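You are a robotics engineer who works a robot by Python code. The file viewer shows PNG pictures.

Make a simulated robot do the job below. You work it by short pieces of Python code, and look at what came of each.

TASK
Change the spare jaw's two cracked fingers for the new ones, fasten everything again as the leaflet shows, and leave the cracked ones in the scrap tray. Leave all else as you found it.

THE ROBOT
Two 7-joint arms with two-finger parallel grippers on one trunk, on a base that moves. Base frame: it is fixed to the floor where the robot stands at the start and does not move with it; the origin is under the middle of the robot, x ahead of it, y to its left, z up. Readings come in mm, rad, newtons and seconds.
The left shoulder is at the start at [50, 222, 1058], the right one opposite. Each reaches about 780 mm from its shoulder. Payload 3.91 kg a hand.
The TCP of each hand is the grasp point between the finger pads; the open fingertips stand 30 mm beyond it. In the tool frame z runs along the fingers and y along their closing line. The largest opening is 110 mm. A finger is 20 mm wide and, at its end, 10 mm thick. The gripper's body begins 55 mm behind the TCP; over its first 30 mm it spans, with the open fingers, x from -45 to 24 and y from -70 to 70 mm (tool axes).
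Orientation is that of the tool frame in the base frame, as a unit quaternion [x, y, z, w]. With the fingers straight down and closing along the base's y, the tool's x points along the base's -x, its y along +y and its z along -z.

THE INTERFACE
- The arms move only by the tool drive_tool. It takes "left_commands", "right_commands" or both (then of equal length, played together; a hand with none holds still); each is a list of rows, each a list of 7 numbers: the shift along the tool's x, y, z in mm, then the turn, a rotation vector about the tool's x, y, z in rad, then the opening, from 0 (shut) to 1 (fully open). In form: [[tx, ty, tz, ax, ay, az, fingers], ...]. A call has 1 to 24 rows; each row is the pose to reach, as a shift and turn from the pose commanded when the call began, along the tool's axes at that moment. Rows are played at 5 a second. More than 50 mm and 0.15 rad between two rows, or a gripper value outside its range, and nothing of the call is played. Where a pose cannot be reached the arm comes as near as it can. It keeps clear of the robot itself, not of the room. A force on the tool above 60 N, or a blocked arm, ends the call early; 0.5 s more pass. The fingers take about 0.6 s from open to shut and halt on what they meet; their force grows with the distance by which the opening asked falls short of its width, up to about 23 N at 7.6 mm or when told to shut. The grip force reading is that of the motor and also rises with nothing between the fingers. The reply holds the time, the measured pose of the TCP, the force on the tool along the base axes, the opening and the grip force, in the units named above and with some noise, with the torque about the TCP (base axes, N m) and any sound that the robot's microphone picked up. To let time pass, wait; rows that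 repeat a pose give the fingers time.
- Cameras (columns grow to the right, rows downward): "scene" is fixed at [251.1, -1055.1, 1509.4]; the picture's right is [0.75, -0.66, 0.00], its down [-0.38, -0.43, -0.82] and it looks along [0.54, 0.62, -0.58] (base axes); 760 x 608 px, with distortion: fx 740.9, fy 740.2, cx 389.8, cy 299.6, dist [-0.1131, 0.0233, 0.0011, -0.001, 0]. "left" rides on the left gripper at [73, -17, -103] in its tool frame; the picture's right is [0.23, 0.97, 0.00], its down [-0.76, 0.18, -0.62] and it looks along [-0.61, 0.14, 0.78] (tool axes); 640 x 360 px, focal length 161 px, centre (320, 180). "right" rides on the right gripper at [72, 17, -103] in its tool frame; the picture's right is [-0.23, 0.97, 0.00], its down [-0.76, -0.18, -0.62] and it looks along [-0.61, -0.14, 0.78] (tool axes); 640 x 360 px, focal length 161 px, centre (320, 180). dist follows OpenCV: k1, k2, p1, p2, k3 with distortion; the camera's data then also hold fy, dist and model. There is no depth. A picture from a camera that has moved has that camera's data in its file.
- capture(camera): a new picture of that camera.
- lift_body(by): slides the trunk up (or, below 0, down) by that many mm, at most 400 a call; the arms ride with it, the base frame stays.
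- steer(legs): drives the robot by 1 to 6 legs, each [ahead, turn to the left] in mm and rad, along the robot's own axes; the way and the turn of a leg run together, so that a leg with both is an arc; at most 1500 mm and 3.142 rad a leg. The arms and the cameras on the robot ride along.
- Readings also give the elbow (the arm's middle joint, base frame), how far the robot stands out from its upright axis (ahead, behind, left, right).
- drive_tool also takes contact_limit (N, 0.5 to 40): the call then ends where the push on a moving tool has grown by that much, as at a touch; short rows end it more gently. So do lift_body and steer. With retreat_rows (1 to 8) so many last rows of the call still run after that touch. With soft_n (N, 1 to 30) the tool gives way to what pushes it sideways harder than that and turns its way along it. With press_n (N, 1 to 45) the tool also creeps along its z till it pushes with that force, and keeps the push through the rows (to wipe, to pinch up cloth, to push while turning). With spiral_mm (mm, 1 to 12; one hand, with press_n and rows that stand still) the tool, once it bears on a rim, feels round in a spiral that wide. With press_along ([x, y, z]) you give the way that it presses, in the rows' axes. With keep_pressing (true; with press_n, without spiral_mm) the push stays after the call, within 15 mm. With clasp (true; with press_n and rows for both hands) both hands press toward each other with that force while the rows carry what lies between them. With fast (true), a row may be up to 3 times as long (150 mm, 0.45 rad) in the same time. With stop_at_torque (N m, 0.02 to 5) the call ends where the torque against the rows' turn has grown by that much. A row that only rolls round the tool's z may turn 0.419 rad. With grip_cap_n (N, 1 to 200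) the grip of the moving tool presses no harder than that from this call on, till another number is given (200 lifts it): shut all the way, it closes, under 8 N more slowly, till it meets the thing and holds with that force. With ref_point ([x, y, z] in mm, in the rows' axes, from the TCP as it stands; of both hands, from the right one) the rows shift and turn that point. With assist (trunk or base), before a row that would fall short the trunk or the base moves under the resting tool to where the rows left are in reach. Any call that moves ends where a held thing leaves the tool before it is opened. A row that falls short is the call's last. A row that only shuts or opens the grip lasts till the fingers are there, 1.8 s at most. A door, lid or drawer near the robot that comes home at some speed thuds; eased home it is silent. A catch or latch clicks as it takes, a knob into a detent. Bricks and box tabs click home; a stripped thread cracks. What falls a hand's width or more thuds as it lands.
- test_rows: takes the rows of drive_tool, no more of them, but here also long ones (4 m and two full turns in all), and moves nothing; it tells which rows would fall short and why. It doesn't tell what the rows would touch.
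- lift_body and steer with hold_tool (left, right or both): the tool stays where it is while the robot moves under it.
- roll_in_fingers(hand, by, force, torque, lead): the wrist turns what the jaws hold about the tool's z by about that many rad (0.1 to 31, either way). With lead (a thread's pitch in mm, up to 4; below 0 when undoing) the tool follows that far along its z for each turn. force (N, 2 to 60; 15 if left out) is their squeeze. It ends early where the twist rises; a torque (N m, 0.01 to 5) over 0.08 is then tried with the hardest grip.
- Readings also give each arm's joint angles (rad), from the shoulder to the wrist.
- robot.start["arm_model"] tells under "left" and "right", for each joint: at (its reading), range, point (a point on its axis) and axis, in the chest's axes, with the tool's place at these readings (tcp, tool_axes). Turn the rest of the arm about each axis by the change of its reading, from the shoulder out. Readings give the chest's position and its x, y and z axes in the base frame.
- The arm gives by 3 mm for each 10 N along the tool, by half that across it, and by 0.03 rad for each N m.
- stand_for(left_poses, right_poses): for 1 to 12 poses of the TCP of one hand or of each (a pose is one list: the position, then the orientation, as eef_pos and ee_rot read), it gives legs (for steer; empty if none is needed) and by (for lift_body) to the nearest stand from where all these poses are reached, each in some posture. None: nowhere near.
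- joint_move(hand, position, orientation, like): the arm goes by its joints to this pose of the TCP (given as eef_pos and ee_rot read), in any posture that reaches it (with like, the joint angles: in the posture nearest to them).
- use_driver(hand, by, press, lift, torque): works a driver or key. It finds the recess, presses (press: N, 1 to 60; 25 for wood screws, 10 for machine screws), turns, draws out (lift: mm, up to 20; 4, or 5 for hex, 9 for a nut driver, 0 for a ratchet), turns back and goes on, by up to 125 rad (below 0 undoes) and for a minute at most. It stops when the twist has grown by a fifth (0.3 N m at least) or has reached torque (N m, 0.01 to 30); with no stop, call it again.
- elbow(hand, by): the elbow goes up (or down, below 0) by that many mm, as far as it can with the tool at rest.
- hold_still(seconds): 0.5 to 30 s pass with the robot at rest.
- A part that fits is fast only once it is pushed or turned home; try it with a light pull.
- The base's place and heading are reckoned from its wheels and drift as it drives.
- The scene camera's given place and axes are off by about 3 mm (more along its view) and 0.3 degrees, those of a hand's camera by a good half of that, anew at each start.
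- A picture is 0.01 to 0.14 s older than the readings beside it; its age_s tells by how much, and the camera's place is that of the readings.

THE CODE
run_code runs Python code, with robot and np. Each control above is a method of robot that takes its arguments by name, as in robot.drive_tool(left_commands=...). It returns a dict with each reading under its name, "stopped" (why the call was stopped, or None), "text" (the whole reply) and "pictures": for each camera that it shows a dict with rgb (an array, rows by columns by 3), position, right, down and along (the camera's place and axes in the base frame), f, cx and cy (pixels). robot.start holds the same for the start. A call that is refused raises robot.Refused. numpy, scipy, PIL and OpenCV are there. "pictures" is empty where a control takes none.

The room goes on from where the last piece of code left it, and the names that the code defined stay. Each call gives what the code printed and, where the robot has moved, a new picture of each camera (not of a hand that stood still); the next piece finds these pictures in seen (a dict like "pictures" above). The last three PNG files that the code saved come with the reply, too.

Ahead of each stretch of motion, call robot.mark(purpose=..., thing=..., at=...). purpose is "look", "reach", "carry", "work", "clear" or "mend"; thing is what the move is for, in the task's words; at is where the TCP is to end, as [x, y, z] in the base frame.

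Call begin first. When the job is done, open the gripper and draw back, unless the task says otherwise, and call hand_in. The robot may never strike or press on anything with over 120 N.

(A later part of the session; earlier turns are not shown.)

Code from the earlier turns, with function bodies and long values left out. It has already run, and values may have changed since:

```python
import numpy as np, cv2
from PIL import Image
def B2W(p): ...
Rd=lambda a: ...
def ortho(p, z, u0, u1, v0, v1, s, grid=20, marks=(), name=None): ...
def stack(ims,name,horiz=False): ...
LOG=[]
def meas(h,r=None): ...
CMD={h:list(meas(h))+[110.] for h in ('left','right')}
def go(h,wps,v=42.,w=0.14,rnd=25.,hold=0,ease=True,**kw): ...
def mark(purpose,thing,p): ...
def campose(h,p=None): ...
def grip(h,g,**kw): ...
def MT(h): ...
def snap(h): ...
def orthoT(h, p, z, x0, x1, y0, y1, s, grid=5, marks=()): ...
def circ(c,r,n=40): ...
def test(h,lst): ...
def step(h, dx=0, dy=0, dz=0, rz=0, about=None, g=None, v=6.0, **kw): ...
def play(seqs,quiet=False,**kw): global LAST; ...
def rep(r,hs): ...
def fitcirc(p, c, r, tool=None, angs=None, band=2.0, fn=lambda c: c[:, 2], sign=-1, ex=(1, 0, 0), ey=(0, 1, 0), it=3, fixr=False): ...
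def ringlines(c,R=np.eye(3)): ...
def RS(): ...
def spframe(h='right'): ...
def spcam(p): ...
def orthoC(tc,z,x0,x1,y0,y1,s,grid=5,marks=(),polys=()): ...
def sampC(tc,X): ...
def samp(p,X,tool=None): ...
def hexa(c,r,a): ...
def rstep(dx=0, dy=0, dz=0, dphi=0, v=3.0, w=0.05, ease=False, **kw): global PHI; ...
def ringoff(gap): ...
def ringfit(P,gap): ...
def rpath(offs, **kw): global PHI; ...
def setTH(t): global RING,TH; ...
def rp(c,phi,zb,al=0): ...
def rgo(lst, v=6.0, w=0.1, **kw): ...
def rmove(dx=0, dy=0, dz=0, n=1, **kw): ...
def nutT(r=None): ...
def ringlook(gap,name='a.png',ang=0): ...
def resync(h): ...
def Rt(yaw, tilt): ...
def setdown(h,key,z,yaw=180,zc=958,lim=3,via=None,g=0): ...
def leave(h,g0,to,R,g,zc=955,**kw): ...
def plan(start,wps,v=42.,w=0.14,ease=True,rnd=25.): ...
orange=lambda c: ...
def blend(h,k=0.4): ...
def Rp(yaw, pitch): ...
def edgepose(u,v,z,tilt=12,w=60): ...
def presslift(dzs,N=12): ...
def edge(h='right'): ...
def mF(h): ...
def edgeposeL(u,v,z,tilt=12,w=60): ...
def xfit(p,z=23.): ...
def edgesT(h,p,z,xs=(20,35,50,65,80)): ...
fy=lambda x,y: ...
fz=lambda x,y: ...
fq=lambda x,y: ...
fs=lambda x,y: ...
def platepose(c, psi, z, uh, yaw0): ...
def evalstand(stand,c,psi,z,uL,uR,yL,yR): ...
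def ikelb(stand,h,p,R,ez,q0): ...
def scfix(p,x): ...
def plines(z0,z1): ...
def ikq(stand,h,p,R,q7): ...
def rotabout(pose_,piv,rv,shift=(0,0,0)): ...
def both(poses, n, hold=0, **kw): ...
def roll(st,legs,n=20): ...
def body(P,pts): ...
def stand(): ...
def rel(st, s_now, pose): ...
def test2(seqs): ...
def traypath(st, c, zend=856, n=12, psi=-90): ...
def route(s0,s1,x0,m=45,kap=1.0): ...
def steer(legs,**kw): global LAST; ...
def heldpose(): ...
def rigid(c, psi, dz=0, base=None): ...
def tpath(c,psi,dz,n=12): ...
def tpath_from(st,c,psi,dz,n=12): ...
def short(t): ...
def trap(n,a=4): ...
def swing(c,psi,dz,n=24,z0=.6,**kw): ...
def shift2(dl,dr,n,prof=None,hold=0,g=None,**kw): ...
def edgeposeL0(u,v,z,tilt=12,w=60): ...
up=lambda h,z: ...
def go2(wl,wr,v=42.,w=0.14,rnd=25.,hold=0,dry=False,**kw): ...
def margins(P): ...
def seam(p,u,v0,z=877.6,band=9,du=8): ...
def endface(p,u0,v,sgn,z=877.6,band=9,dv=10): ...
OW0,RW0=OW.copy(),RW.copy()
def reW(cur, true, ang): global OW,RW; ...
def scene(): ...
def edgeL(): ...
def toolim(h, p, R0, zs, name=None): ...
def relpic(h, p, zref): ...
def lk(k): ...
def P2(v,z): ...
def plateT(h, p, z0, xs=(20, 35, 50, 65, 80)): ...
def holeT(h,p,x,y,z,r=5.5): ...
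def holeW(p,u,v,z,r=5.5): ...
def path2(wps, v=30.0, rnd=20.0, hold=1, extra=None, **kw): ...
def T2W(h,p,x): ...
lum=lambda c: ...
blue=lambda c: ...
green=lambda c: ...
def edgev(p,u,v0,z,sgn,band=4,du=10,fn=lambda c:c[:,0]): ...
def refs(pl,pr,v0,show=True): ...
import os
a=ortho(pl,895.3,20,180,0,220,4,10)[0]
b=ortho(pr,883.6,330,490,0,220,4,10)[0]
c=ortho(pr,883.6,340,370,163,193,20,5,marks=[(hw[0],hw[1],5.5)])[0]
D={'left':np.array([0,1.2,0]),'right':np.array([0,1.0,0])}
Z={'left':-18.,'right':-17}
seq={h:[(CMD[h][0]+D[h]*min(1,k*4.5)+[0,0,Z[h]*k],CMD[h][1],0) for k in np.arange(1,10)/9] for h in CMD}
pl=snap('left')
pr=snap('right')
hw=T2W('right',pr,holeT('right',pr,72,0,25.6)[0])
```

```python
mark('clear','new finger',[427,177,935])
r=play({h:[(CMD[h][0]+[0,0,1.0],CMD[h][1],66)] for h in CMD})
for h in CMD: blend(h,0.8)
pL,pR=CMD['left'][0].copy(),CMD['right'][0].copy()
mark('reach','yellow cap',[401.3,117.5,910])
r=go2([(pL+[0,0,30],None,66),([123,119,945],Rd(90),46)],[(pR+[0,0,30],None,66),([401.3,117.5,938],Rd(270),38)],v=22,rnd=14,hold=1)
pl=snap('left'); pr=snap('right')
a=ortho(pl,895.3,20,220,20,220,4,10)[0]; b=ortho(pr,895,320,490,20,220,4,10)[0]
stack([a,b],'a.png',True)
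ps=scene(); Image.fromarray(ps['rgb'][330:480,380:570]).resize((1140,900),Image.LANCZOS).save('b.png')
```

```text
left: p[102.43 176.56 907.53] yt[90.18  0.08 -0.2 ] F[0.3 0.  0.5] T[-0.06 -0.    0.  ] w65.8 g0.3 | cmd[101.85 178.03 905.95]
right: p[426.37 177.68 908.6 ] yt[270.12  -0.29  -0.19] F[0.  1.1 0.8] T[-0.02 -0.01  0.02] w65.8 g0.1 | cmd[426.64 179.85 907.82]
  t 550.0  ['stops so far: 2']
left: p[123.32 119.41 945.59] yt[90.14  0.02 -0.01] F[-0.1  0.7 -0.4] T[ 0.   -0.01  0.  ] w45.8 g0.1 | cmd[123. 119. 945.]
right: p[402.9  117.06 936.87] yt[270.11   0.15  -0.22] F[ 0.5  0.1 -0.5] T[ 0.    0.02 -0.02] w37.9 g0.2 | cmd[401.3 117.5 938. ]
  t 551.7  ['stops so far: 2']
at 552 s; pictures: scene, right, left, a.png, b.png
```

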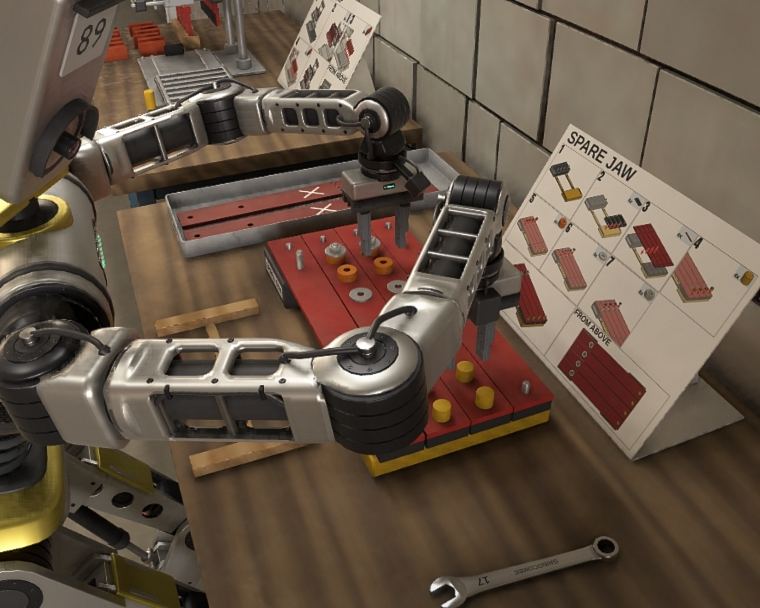

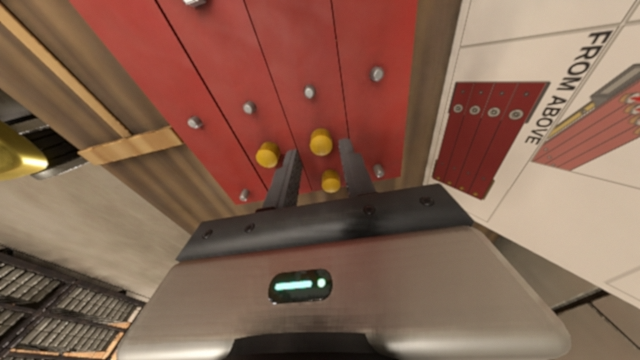

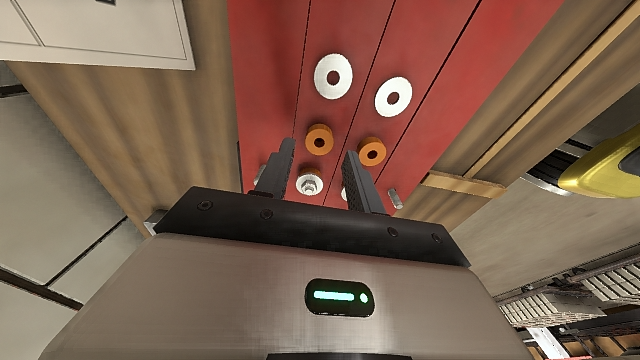

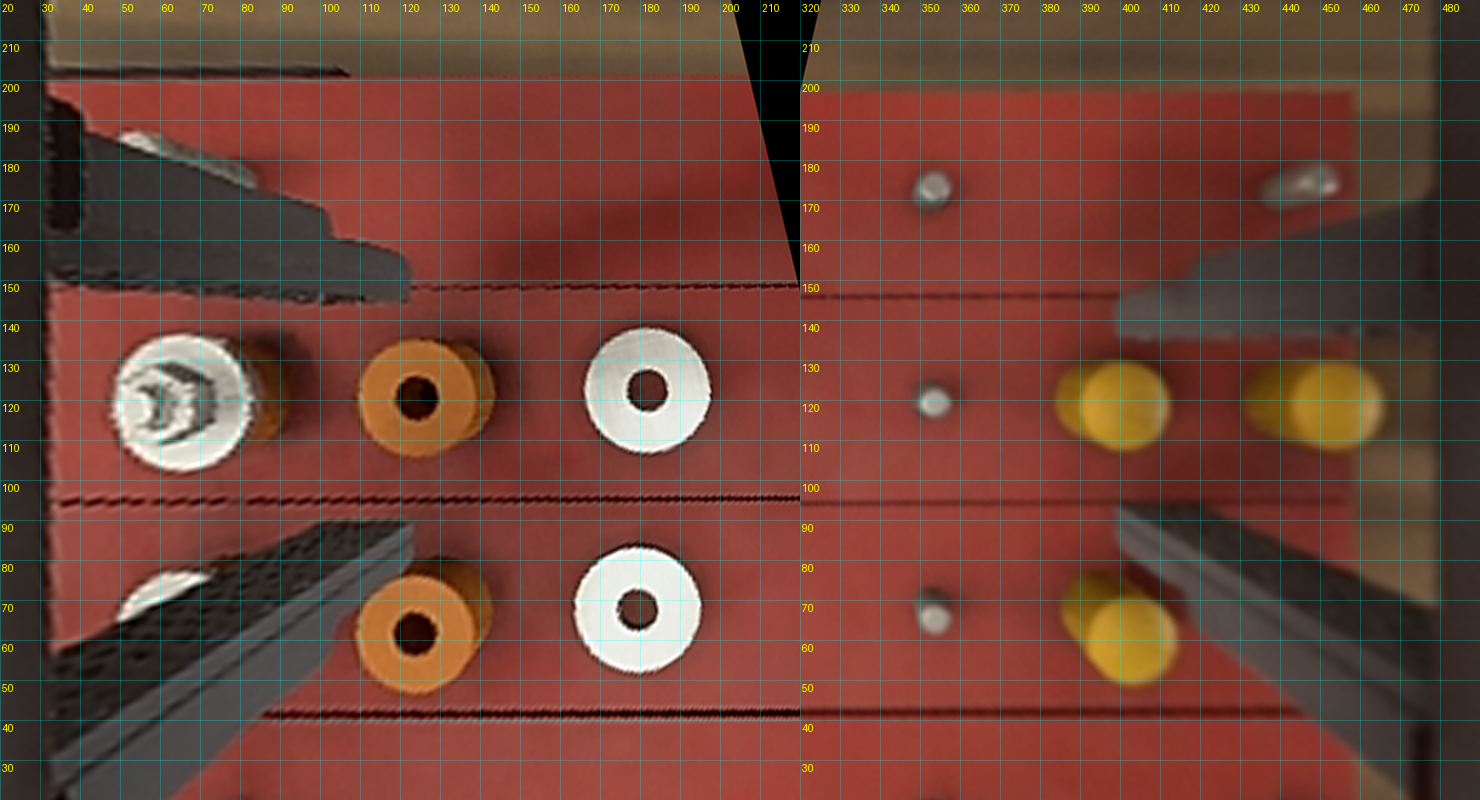

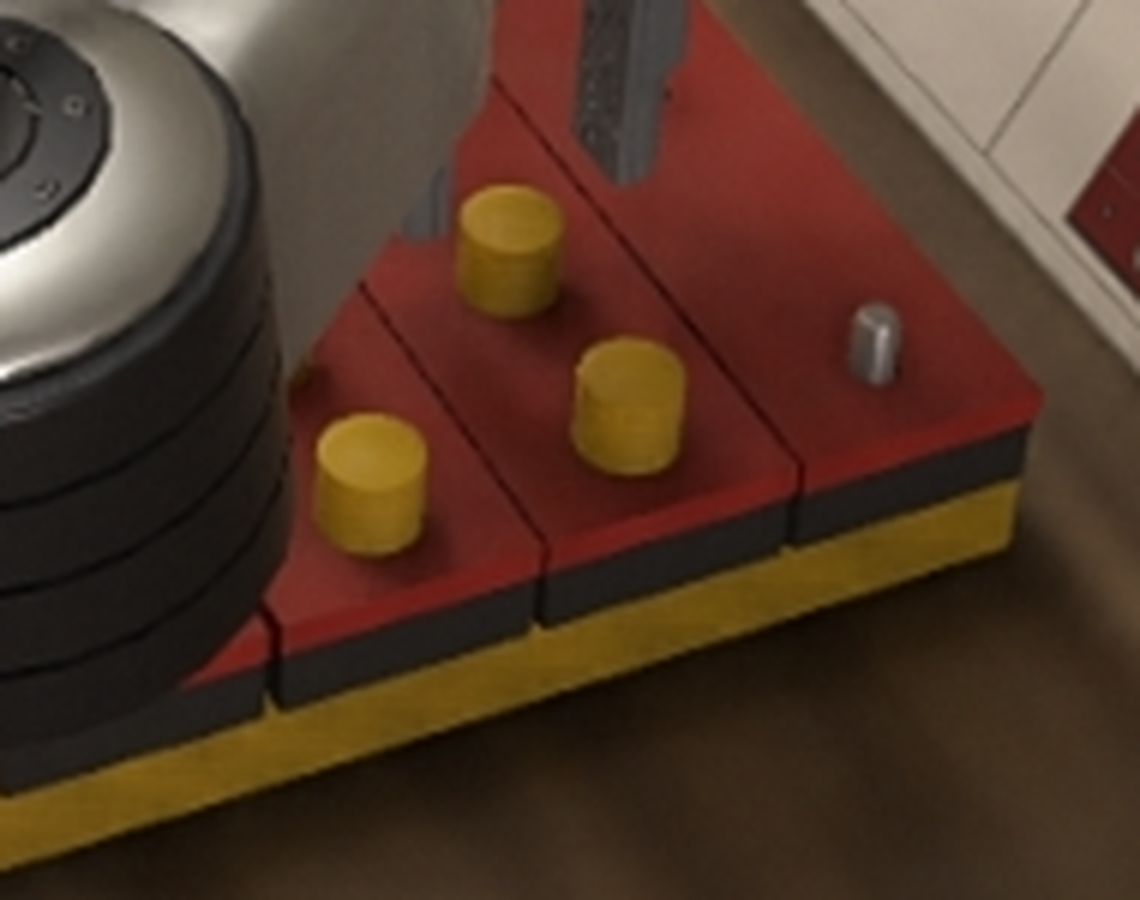

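```python
for r in LOG[:22]:
    p=RW0.T@(np.array(r['right_eef_pos'])-OW0)
    std=('time','left_','right_','trunk travel','robot x','stands out','chest ','left joints allow','right joints allow')
    print(r['time'],p.round(1),np.round(r['right_force'],0),r['right_width'],[l[:110] for l in r['text'].split('\n') if not l.startswith(std)])
def capW(p,u,v,z=894.6): return fitcirc(p,[u,v,z],11,fn=green,sign=-1,band=2.5,angs=np.r_[-100:101:6])
print(campose('right')[0],capW(pr,401,118.7),capW(pr,454,118.7),capW(pr,403,60))
ims=[ortho(pr,883.6,340,370,v-12,v+12,14,5)[0] for v in (177,118,59,0)]+[ortho(pr,888.6,438,468,165,189,14,5)[0]]
stack(ims,'a.png',True)
```

```text
15.7 [450.7   1.  944.9] [ 1. -1. -1.] 49.6 []
17.2 [453.3   0.5 910.3] [ 0. -1.  1.] 36.1 []
17.7 [453.5   0.5 910.5] [-1. -1.  1.] 21.1 []
18.7 [453.6   0.7 918.7] [-1.  1. -0.] 21.1 ['heard: pop']
20.6 [401.5  58.7 914.4] [ 0. -0.  0.] 21.1 []
22.1 [401.6  58.7 910.3] [ 0. -0.  1.] 21.1 ['stopped in row 4 (right hand): the force on the tool changed by as much as was asked; the commanded pose now l']
22.7 [400.5  58.  910.9] [0. 0. 0.] 38.2 []
24.7 [452.  174.3 940.3] [ 0.  0. -0.] 40.5 []
25.8 [451.8 176.3 910.4] [-0.  0. -0.] 36.1 []
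26.4 [453.4 176.  911.2] [-1. -4.  1.] 21.5 []
27.4 [452.7 178.1 920.3] [-2. -1. -2.] 21.5 ['heard: pop']
29.3 [400.6 117.9 915.3] [ 0.  0. -0.] 21.5 []
30.8 [398.4 117.8 909.6] [ 1. -0. -0.] 21.5 ['stopped in row 4 (right hand): the force on the tool changed by as much as was asked; the commanded pose now l']
31.3 [398.4 117.8 909.5] [-0. -0.  1.] 38.3 []
33.8 [648.   77.  887.8] [-0.  0. -0.] 42.2 []
35.1 [654.7  77.6 856.4] [-0. -1.  0.] 36.2 []
36.6 [654.8  77.3 850.3] [-1.  0.  0.] 36.2 ['stopped in row 4 (right hand): the force on the tool changed by as much as was asked; the commanded pose now l']
37.5 [654.8  77.3 850.4] [-1.  0.  0.] 17.0 []
41.4 [102.7 -69.5 942.6] [-0. -1. -1.] 17.0 []
42.0 [108.  -69.3 937.3] [ 0.  0. -1.] 17.0 []
43.7 [108.  -69.2 927.9] [-0. -1. -0.] 17.0 []
44.6 [105.6 -66.4 935. ] [-0.  0. -2.] 17.0 []
[402.71 116.99 936.35] (array([401.52, 118.43, 894.6 ]), 11.02, 0.05) (array([454.89, 118.49, 894.6 ]), 10.85, 0.11) (array([403.46,  59.68, 894.6 ]), 11.01, 0.01)
at 552 s; pictures: none, as the robot has not moved
```

```python
ims=[ortho(pr,883.6,340,370,v-12,v+12,12,5)[0] for v in (177,118,59,0)]+[ortho(pr,888.6,438,468,165,189,12,5)[0]]
stack(ims,'pins.png',True); print(os.getcwd(),os.listdir('.')[:40])
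```

```text
/workdir/runs/start0 ['now.json', '.link', 'r.png', '.new', 'a.png', 'base.png', '.mark', 'c.png', 's.png', 'sc.png', '.shown', 'l.png', 'b2.png', 'pins.png', 'printed.txt', 'pics', 'b3.png', 'b.png']
at 552 s; pictures: pins.png
```

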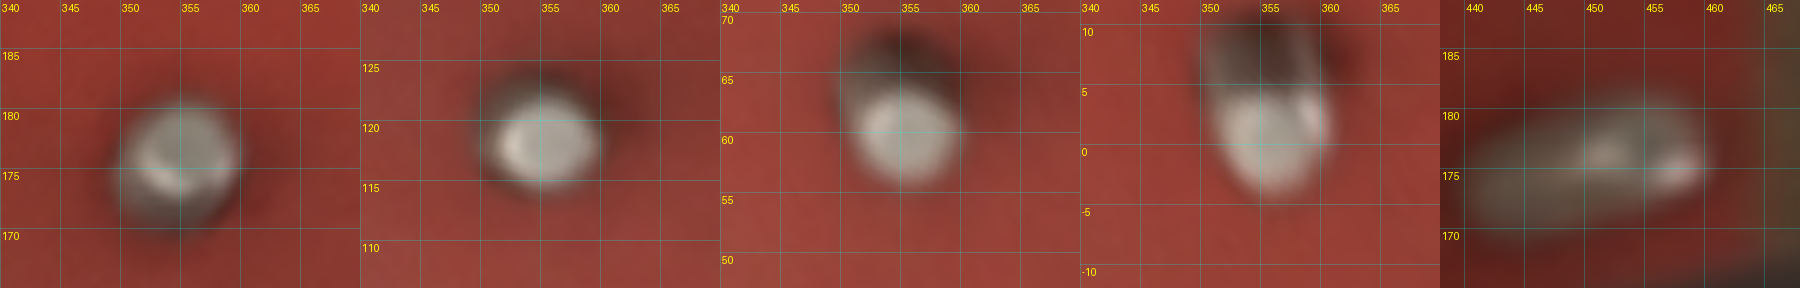

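```python
def sleeveW(p,u,v,z=894.5): return fitcirc(p,[u,v,z],15,fn=green,sign=-1,band=2.5,angs=np.r_[80:281:6])
sl=sleeveW(pl,124,120.5); print(sl,campose('left')[0])
dl=sl[0][:2]+[-0.6,0.3]-campose('left')[0][:2]; dr=np.array([399.9,119.0])-campose('right')[0][:2]; print(dl,dr)
mark('reach','yellow cap',[400,119,910])
r=shift2([dl[0],dl[1],911.5-945.4],[dr[0],dr[1],910-936.9],5,hold=1)
r=play({h:[(CMD[h][0],CMD[h][1],0)] for h in CMD})
pl=snap('left'); pr=snap('right')
print(fitcirc(pr,[-1,0,15.4],11,tool='right',fn=green,sign=-1,band=2.5,angs=np.r_[-50:51:5,130:231:5]),capW(pr,455,118.5),campose('right')[0])
stack([orthoT('left',pl,16.5,-30,30,-40,40,10,5),orthoT('right',pr,15.4,-30,30,-40,40,10,5)],'g.png',True)
```

```text
(array([123.77, 120.27, 894.5 ]), 14.56, 0.1) [123.42 120.07 944.77]
[-0.25  0.51] [-2.81  2.01]
left: p[122.42 118.78 911.92] yt[90.17 -0.   -0.11] F[ 0.4 -0.4  0.1] T[-0.03 -0.01  0.01] w45.8 g0.1 | cmd[122.75 119.51 911.1 ]
right: p[398.55 118.18 911.03] yt[270.15   0.13  -0.31] F[ 0.3 -0.5  0. ] T[-0.01 -0.01 -0.01] w37.9 g0.1 | cmd[398.49 119.51 911.1 ]
  t 553.0  ['stops so far: 2']
left: p[122.42 118.65 911.77] yt[90.14 -0.   -0.1 ] F[-0.9 -0.  -0.2] T[0.01 0.01 0.03] w29.2 g22.9 | cmd[122.75 119.51 911.1 ]
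right: p[398.57 118.14 911.02] yt[270.15   0.13  -0.3 ] F[-0.2  0.6  0.4] T[ 0.   -0.01  0.02] w21.1 g23.3 | cmd[398.49 119.51 911.1 ]
  t 553.6  ['stops so far: 2']
(array([-2.16, -0.68, 15.4 ]), 11.02, 0.09) (array([452.78, 118.56, 894.6 ]), 12.24, 0.28) [398.24 118.08 910.95]
at 554 s; pictures: scene, right, left, g.png
```

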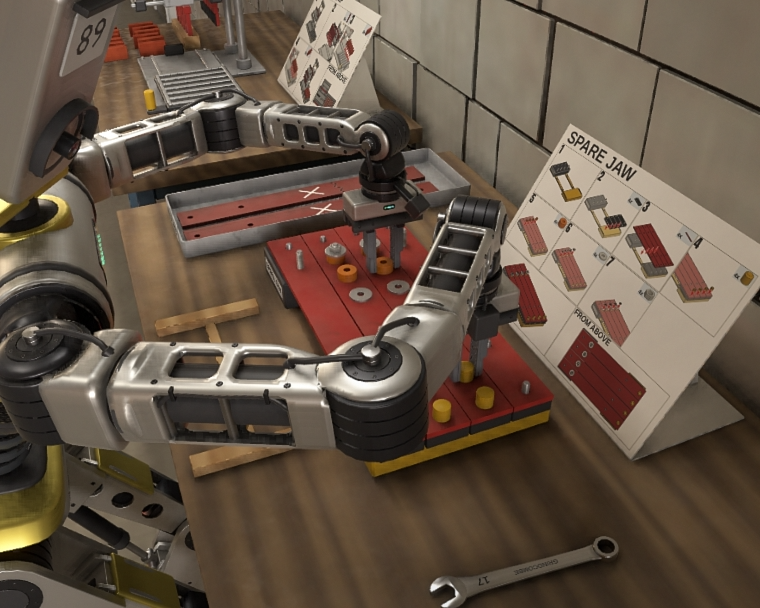

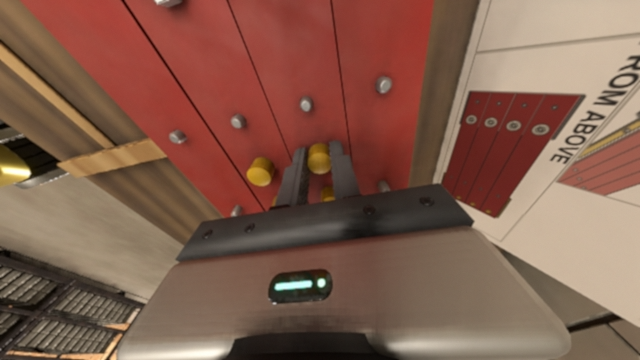

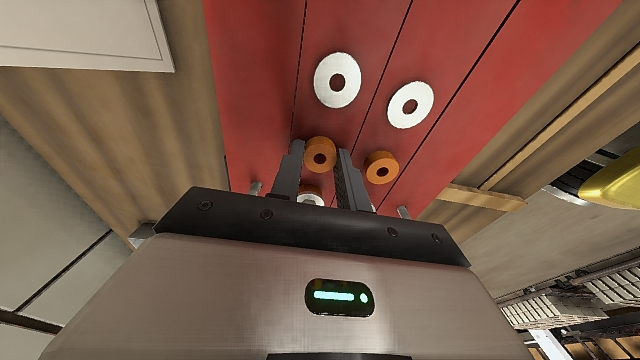

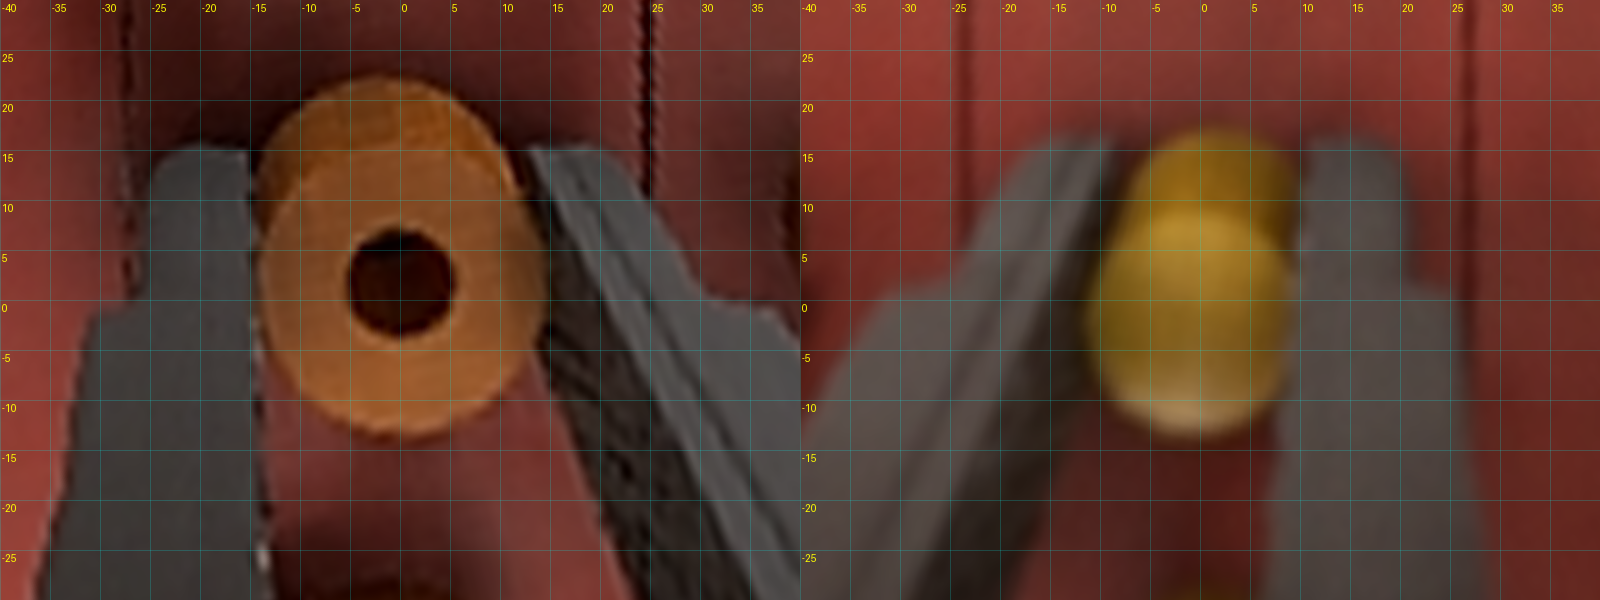

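```python
def holeS(p,h='left',z=16.5,x=1.5): return fitcirc(p,[x,0,z],5.5,tool=h,fn=lambda c:c[:,0],sign=1,band=2)
print(holeS(pl))
mark('carry','yellow cap',[452,177,910])
pL,pR=CMD['left'][0].copy(),CMD['right'][0].copy()
r=go2([(pL+[0,0,32],),(pL+[-12,12,40],),(pL+[-58.3,58.6,38],)],[(pR+[0,0,22],),(pR+[53.6,59.4,25],),(pR+[53.6,59.4,17.5],)],v=20,rnd=10,hold=1)
pl=snap('left'); pr=snap('right')
c=fitcirc(pr,[-2,-.7,16.3],11,tool='right',fn=green,sign=-1,band=2.5,angs=np.r_[130:231:5],fixr=True); print(c,T2W('right',pr,c[0]),capW(pr,455,118.5),capW(pr,403,60))
hs=holeS(pl); print(hs,T2W('left',pl,hs[0]),fitcirc(pl,[66,118,898.2],17,fn=blue,sign=-1,band=3),fitcirc(pl,[66,59,898.2],17,fn=blue,sign=-1,band=3))
stack([ortho(pl,879.5,30,110,100,210,7,10),ortho(pr,875.2,410,490,100,210,7,10)],'g.png',True)
```

```text
(array([ 1.61,  0.04, 16.5 ]), 5.42, 0.08)
left: p[ 63.26 176.61 948.97] yt[90.09 -0.01 -0.08] F[-0.1  0.8 -0.3] T[-0.05  0.02 -0.01] w29.2 g22.9 | cmd[ 64.45 178.11 949.1 ]
right: p[451.48 179.15 928.3 ] yt[270.15   0.17  -0.26] F[-0.2  0.3 -0.1] T[0.03 0.04 0.01] w21.1 g22.6 | cmd[452.09 178.91 928.6 ]
  t 555.7  ['stops so far: 2']
(array([-2.55, -0.76, 16.3 ]), 11.0, 0.11) [454.16 178.73 911.9 ] (array([455.11, 119.75, 894.6 ]), 11.05, 0.02) (array([403.84,  60.93, 894.6 ]), 10.9, 0.11)
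(array([ 1.43,  0.1 , 16.5 ]), 5.28, 0.1) [ 64.73 175.53 932.83] (array([ 66.63, 117.35, 898.2 ]), 16.67, 0.11) (array([ 66.83,  58.98, 898.2 ]), 16.81, 0.11)
at 556 s; pictures: scene, right, left, g.png
```

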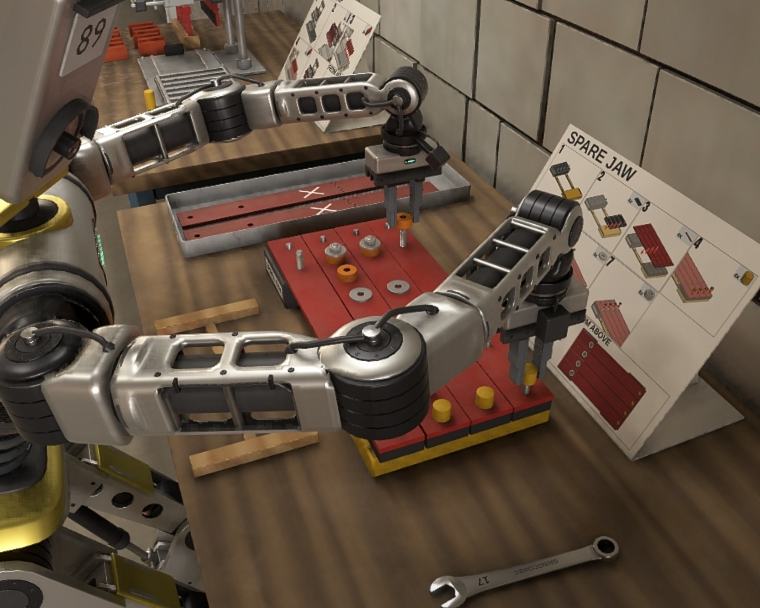

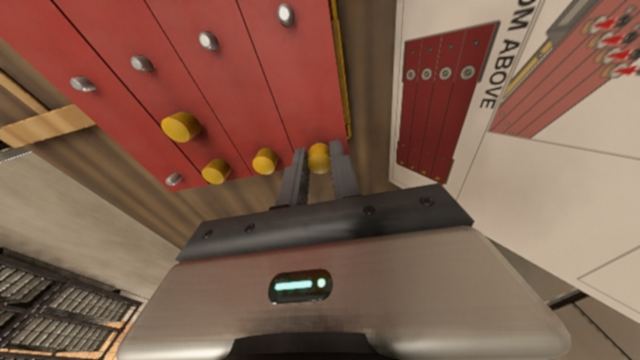

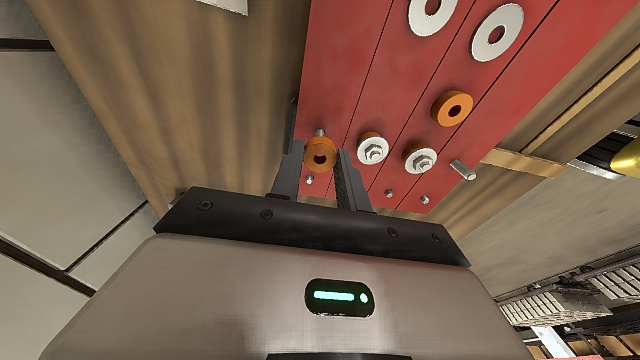

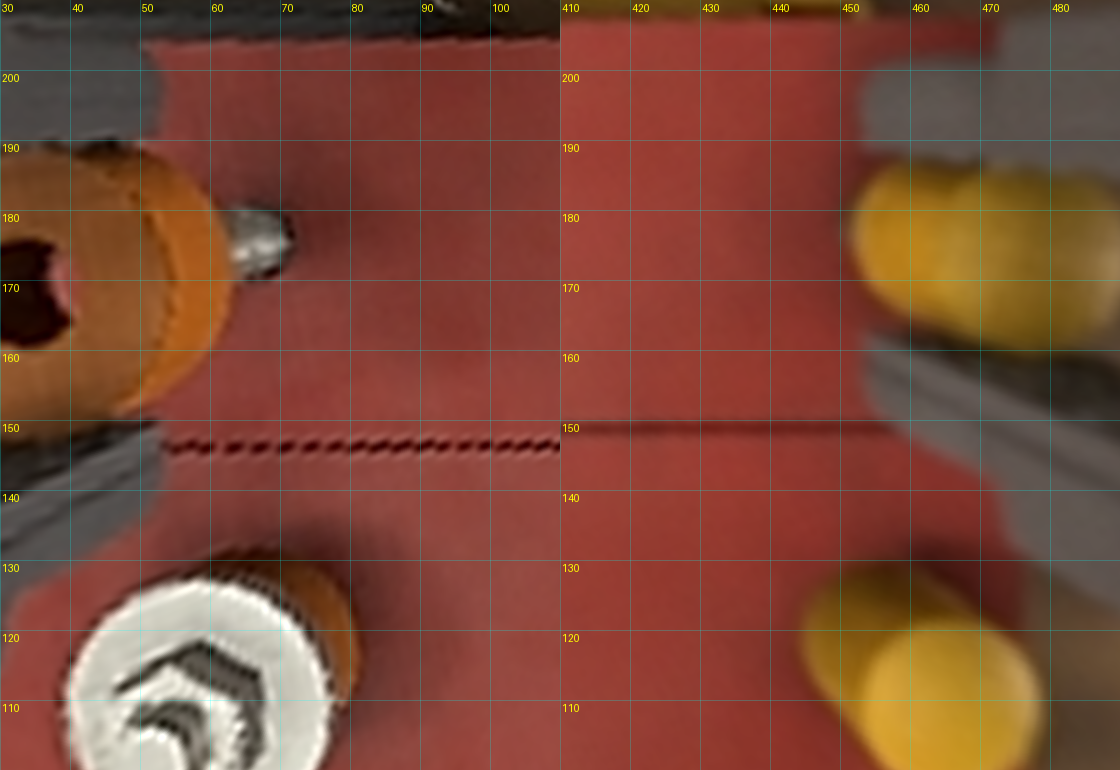

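```python
mark('work','yellow cap',[452.5,178.5,911])
p=CMD['right'][0]+[0.8,-0.4,0]
r=play({'right':[(p+[0,0,-z],CMD['right'][1],0) for z in np.linspace(2,21,9)]},contact_limit=6)
print(mF('right'))
```

```text
right: p[451.78 178.27 911.4 ] yt[270.26  -0.18  -0.09] F[-3.8  1.5 -0.3] T[-0.01 -0.03  0.01] w21.1 g23.4 | cmd[452.89 178.51 911.38]
  t 558.2 STOP: stopped in row 9 (right hand): the force on the tool changed by as much as was asked; the commanded pose now lies on the row's line, as far along as t ['heard: snap', 'stops so far: 2']
[-3.8  1.5 -0.3]
at 558 s; pictures: scene, right
```

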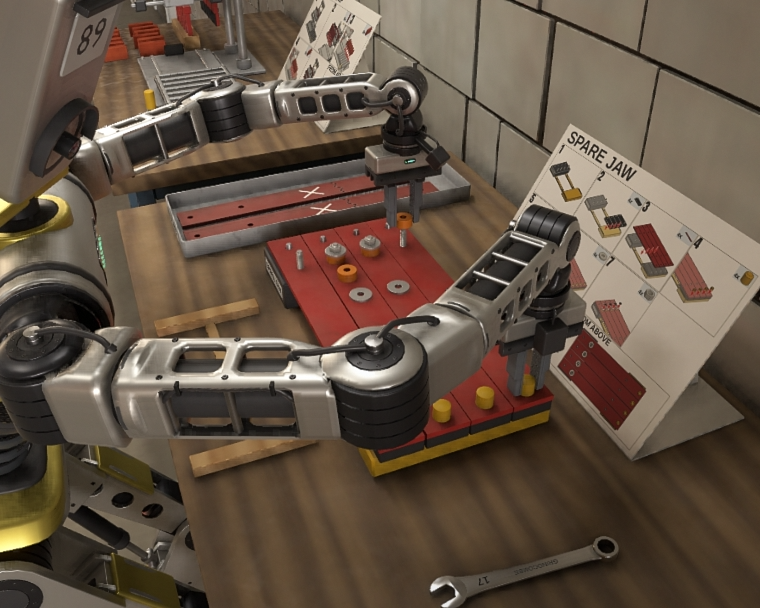

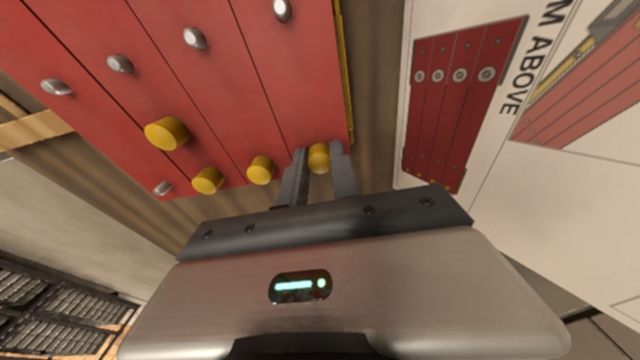

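```python
p=CMD['right'][0]+[-0.7,0.3,0]; R=CMD['right'][1]
r=play({'right':[(p+[0,0,-z],R,0) for z in (2,4.5,4.5,4.5)]}); print(mF('right'))
r=play({'right':[(p+[0,0,z],R,0) for z in (-1,1.5,1.5,1.5)]}); print(mF('right'))
```

```text
right: p[451.99 178.34 911.83] yt[270.19  -0.08   0.12] F[-1.5  1.8  7.7] T[-0.02 -0.02  0.03] w21.1 g23.0 | cmd[452.19 178.81 906.88]
  t 559.1  ['stops so far: 2']
[-1.8  1.5  7.7]
right: p[451.52 177.78 911.61] yt[270.29  -0.08  -0.1 ] F[-1.1  0.6 -3.8] T[0.04 0.   0.  ] w21.1 g22.5 | cmd[452.19 178.81 912.88]
  t 560.0  ['stops so far: 2']
[-1.9  0.4 -2.8]
at 560 s; pictures: scene
```

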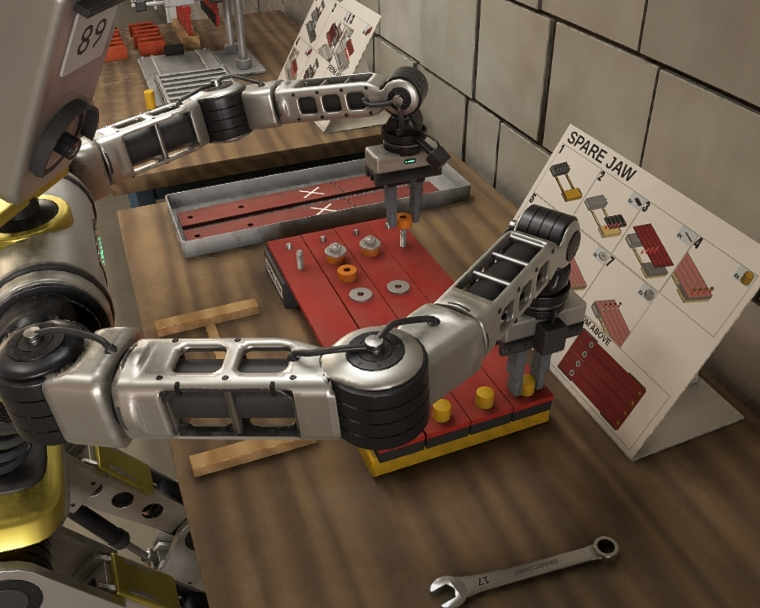

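```python
mark('clear','yellow cap',[452,178,935])
r=play({'right':[(p+[0,0,0.3],R,38)]},quiet=True)
mark('reach','yellow cap',[401.3,60.2,911])
r=go('right',[(p+[0,0,27],None,38),([401.3,60.2,936],Rd(270)),([401.3,60.2,911],)],v=26,rnd=12,hold=1)
pr=snap('right'); c=fitcirc(pr,[-2,-.7,16.3],11,tool='right',fn=green,sign=-1,band=3,angs=np.r_[90:271:5],fixr=True); print(c)
if abs(c[0][0]+2)<3.5 and abs(c[0][1]+.7)<3 and c[2]<0.3:
    r=grip('right',0)
    pr=snap('right'); c=fitcirc(pr,[-2,-.7,16.3],11,tool='right',fn=green,sign=-1,band=2.5,angs=np.r_[130:231:5],fixr=True); print(c,T2W('right',pr,c[0]))
    ims=[ortho(pr,883.6,340,370,v-12,v+12,14,5)[0] for v in (177,118,59,0)]
    stack(ims,'pins.png',True)
```

```text
right: p[402.33  59.98 910.58] yt[269.9   -0.03   0.01] F[-0.3 -0.   0.4] T[ 0.02 -0.02 -0.03] w37.9 g0.0 | cmd[401.3  60.2 911. ]
  t 563.2  ['stops so far: 2']
(array([-0.79, -0.36, 16.3 ]), 11.0, 0.01)
right: p[402.23  59.94 910.33] yt[269.9   -0.04   0.  ] F[ 0.6 -1.   0. ] T[0.   0.02 0.  ] w21.0 g22.3 | cmd[401.3  60.2 911. ]
  t 563.8  ['stops so far: 2']
(array([-1.15, -0.68, 16.3 ]), 11.0, 0.01) [402.55  59.31 893.55]
at 564 s; pictures: scene, right, pins.png
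```

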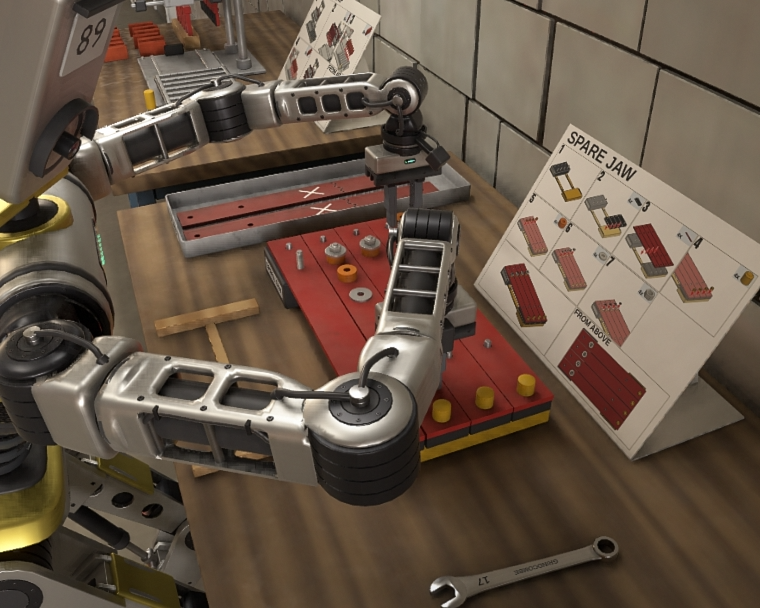

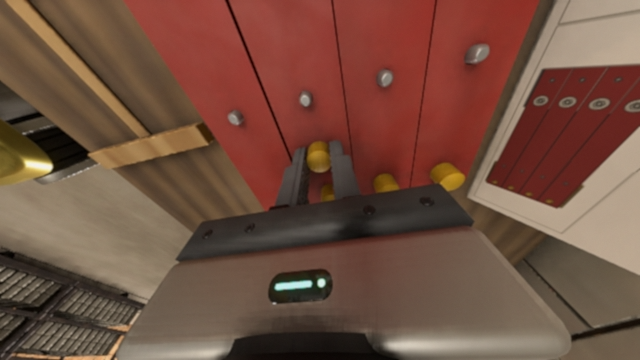

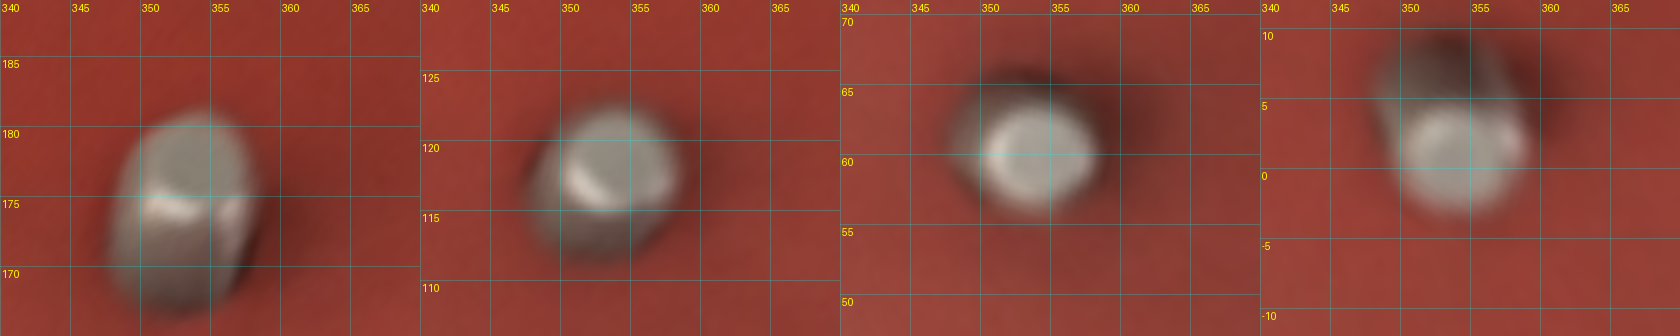

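```python
mark('carry','yellow cap',[452,1,911])
pR=CMD['right'][0].copy()
r=go('right',[(pR+[0,0,22],),(pR+[50.9,-58.6,25],),(pR+[50.9,-58.6,17.5],)],v=20,rnd=10,hold=1)
pr=snap('right')
c=fitcirc(pr,[-1,-.7,16.0],11,tool='right',fn=green,sign=-1,band=2.5,angs=np.r_[130:231:5],fixr=True); print(c,T2W('right',pr,c[0]),capW(pr,455,60),capW(pr,455,119))
stack([ortho(pr,875.2,410,490,-40,80,6,10),ortho(pr,883.6,340,370,-12,72,8,5)],'g.png',True)
```

```text
right: p[451.89   1.61 927.5 ] yt[269.77  -0.03  -0.13] F[-0.3 -0.9 -0.3] T[-0.02 -0.02 -0.01] w21.0 g23.0 | cmd[452.2   1.6 928.5]
  t 565.7  ['stops so far: 2']
(array([-0.69, -0.69, 16.  ]), 11.0, 0.09) [452.53   0.58 911.  ] (array([455.66,  58.91, 894.6 ]), 11.07, 0.02) (array([455.61, 117.54, 894.6 ]), 11.09, 0.09)
at 566 s; pictures: scene, right, g.png
```

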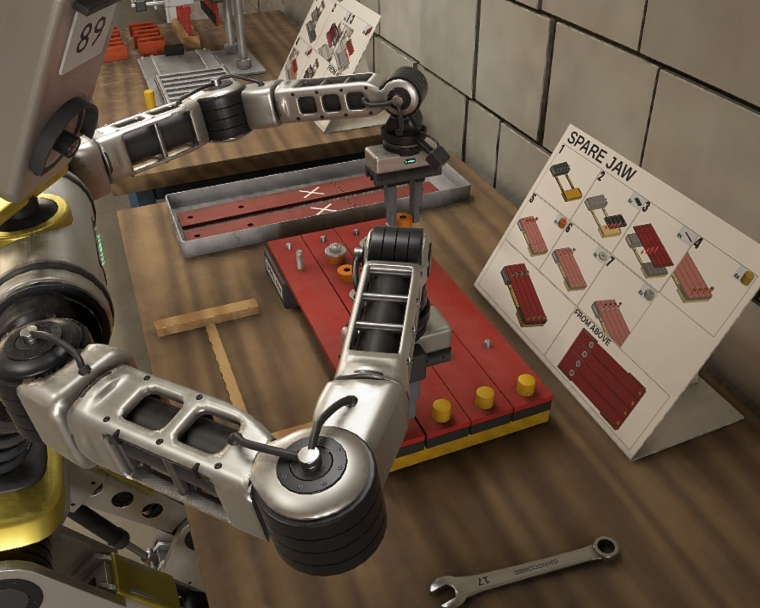

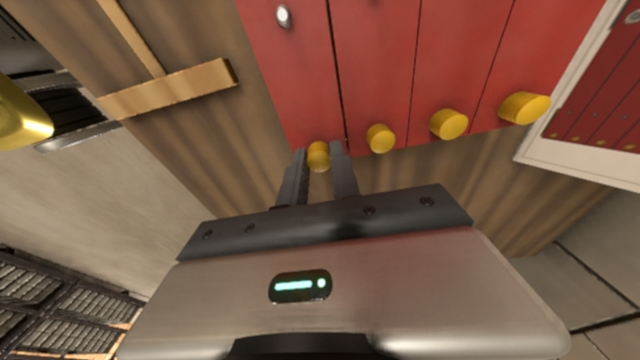

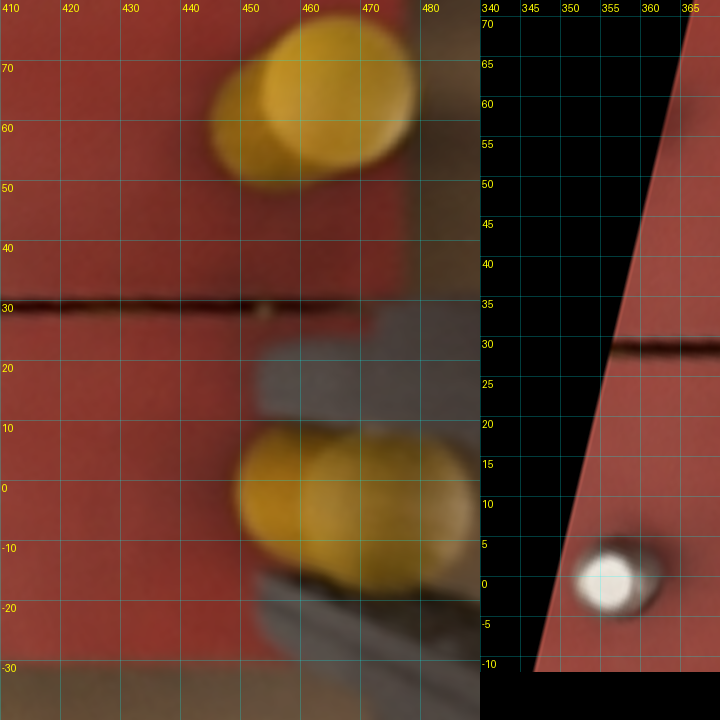

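```python
mark('work','yellow cap',[454.4,0.3,910.5])
p=CMD['right'][0]+[2.4,-1.3,0]; R=CMD['right'][1]
r=play({'right':[(p+[0,0,-z],R,0) for z in [0.5]+list(np.linspace(2,21.5,9))]},contact_limit=6)
print(mF('right'))
```

```text
right: p[454.57  -0.21 910.76] yt[269.91  -0.02  -0.1 ] F[-1.   0.2 -0.4] T[-0.03  0.01  0.02] w21.0 g23.2 | cmd[454.6    0.3  910.76]
  t 568.3 STOP: stopped in row 10 (right hand): the force on the tool changed by as much as was asked; the commanded pose now lies on the row's line, as far along as  ['heard: snap', 'stops so far: 2']
[-1.   0.2 -0.4]
at 568 s; pictures: scene, right
```

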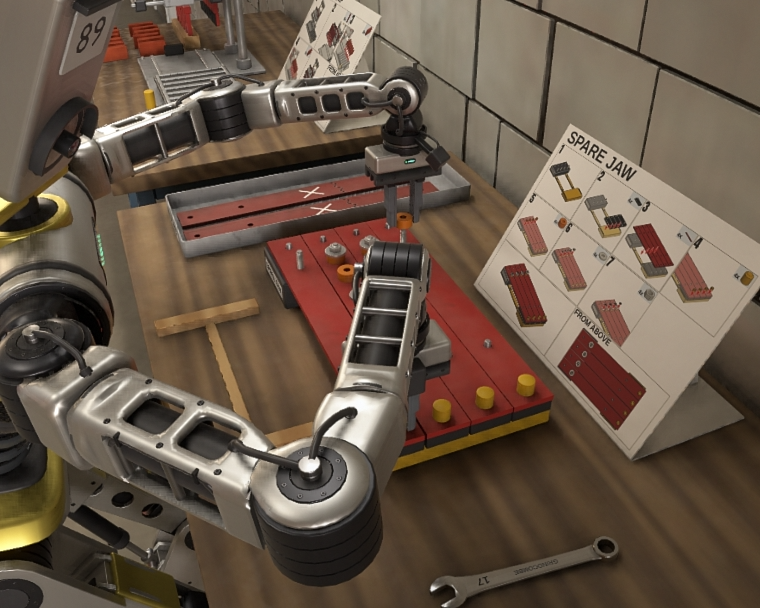

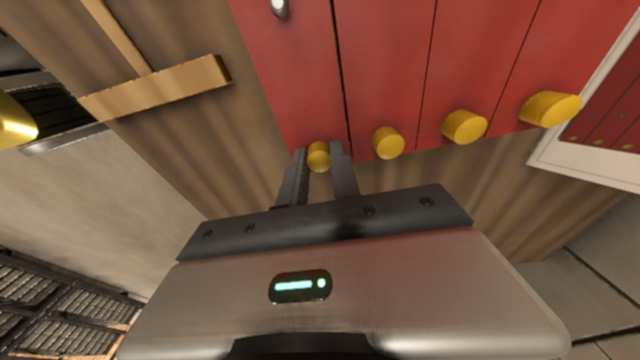

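```python
p=CMD['right'][0].copy(); R=CMD['right'][1]
r=play({'right':[(p+[0,0,-z],R,0) for z in (2,4.3,4.3,4.3)]}); print(mF('right'))
r=play({'right':[(p+[0,0,z],R,0) for z in (-1,1.4,1.4,1.4)]}); print(mF('right'))
pl=snap('left'); hs=holeS(pl); print(hs,T2W('left',pl,hs[0]))
for z in (896.5,898.2): print(z,fitcirc(pl,[66,118,z],17,fn=blue,sign=-1,band=3),fitcirc(pl,[66,59,z],17,fn=blue,sign=-1,band=3))
for z in (15,16.5,18): print(z,fitcirc(pl,[1.5,0,z],14.7,tool='left',fn=green,sign=-1,band=2,angs=np.r_[125:236:5]),holeS(pl,z=z))
print(campose('left')[0],meas('left')[0],B2W(pl['position']))
ortho(pl,878.5,50,85,160,195,20,5,name='g.png')
```

```text
right: p[454.55  -0.19 910.75] yt[269.89  -0.    -0.  ] F[ 0.8 -1.   7.1] T[-0.    0.03 -0.04] w21.0 g22.9 | cmd[454.6    0.3  906.46]
  t 569.1  ['stops so far: 2']
[ 1.2 -0.8  6.6]
right: p[454.53  -0.15 910.76] yt[269.91  -0.02  -0.15] F[-1.3 -0.6 -5.3] T[0.04 0.01 0.  ] w21.0 g23.0 | cmd[454.6    0.3  912.16]
  t 570.0  ['stops so far: 2']
[-0.7  0.  -4.6]
(array([ 1.42,  0.11, 16.5 ]), 5.28, 0.1) [ 64.9  175.59 932.83]
896.5 (array([ 65.92, 116.45, 896.5 ]), 16.87, 0.11) (array([ 66.06,  57.47, 896.5 ]), 17.0, 0.11)
898.2 (array([ 66.67, 117.28, 898.2 ]), 16.69, 0.11) (array([ 66.81,  58.93, 898.2 ]), 16.81, 0.1)
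15 (array([ 0.45,  0.2 , 15.  ]), 12.66, 0.08) (array([ 2.28, -0.09, 15.  ]), 5.21, 0.11)
16.5 (array([-0.47,  0.4 , 16.5 ]), 12.82, 0.09) (array([ 1.42,  0.11, 16.5 ]), 5.28, 0.1)
18 (array([-1.34,  0.62, 18.  ]), 13.01, 0.08) (array([ 0.55,  0.32, 18.  ]), 5.35, 0.12)
[ 63.48 175.73 949.33] [ 63.47 177.77 948.6 ] [ 135.75  192.57 1053.3 ]
at 570 s; pictures: scene, g.png
```

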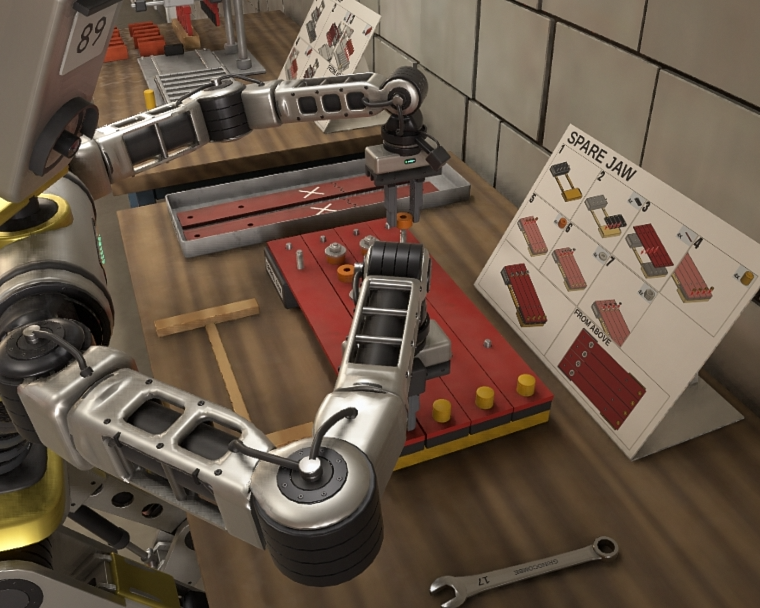

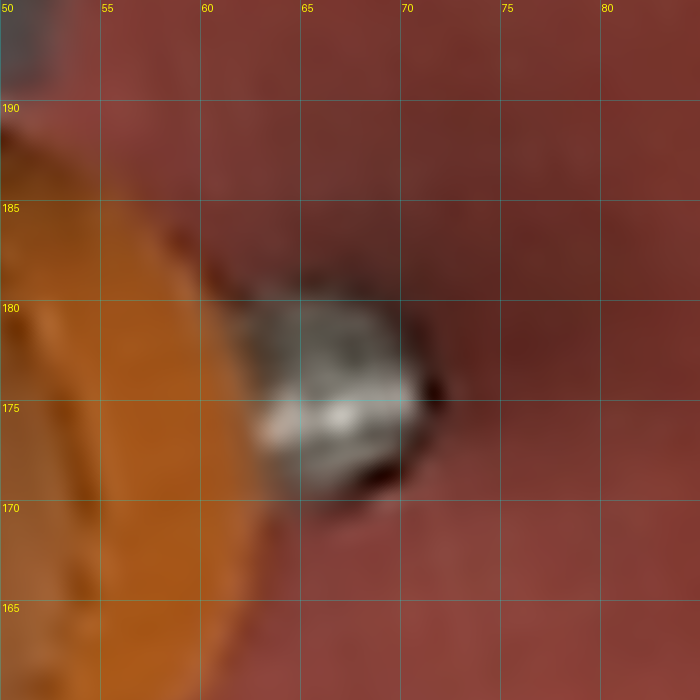

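```python
mark('clear','yellow cap',[560,20,960])
r=play({'right':[(p+[0,0,0.2],R,40)]},quiet=True)
r=go('right',[(p+[0,0,30],None,40),([560,20,960],Rd(270))],v=30,rnd=14)
mark('carry','orange sleeve',[65,177,911.8])
p=CMD['left'][0]+[1.5,-0.2,0]; R=CMD['left'][1]
r=play({'left':[(p+[0,0,-z],R,0) for z in [1.5,4,7,10,14,18,22,26,30,34,37,39.5]]},contact_limit=4)
print(mF('left'))
```

```text
right: p[558.83  19.22 961.21] yt[269.91  -0.11  -0.18] F[ 0.6 -0.2 -0.5] T[ 0.01 -0.01 -0.01] w40.2 g0.1 | cmd[560.  20. 960.]
  t 572.5  ['stops so far: 2']
left: p[ 65.21 176.97 911.25] yt[90.17 -0.07 -0.05] F[-0.7 -0.   2.7] T[-0.01  0.03  0.02] w29.2 g23.2 | cmd[ 65.95 177.91 909.6 ]
  t 575.2  ['stops so far: 2']
[-0.7 -0.   2.7]
at 575 s; pictures: scene, right, left
```

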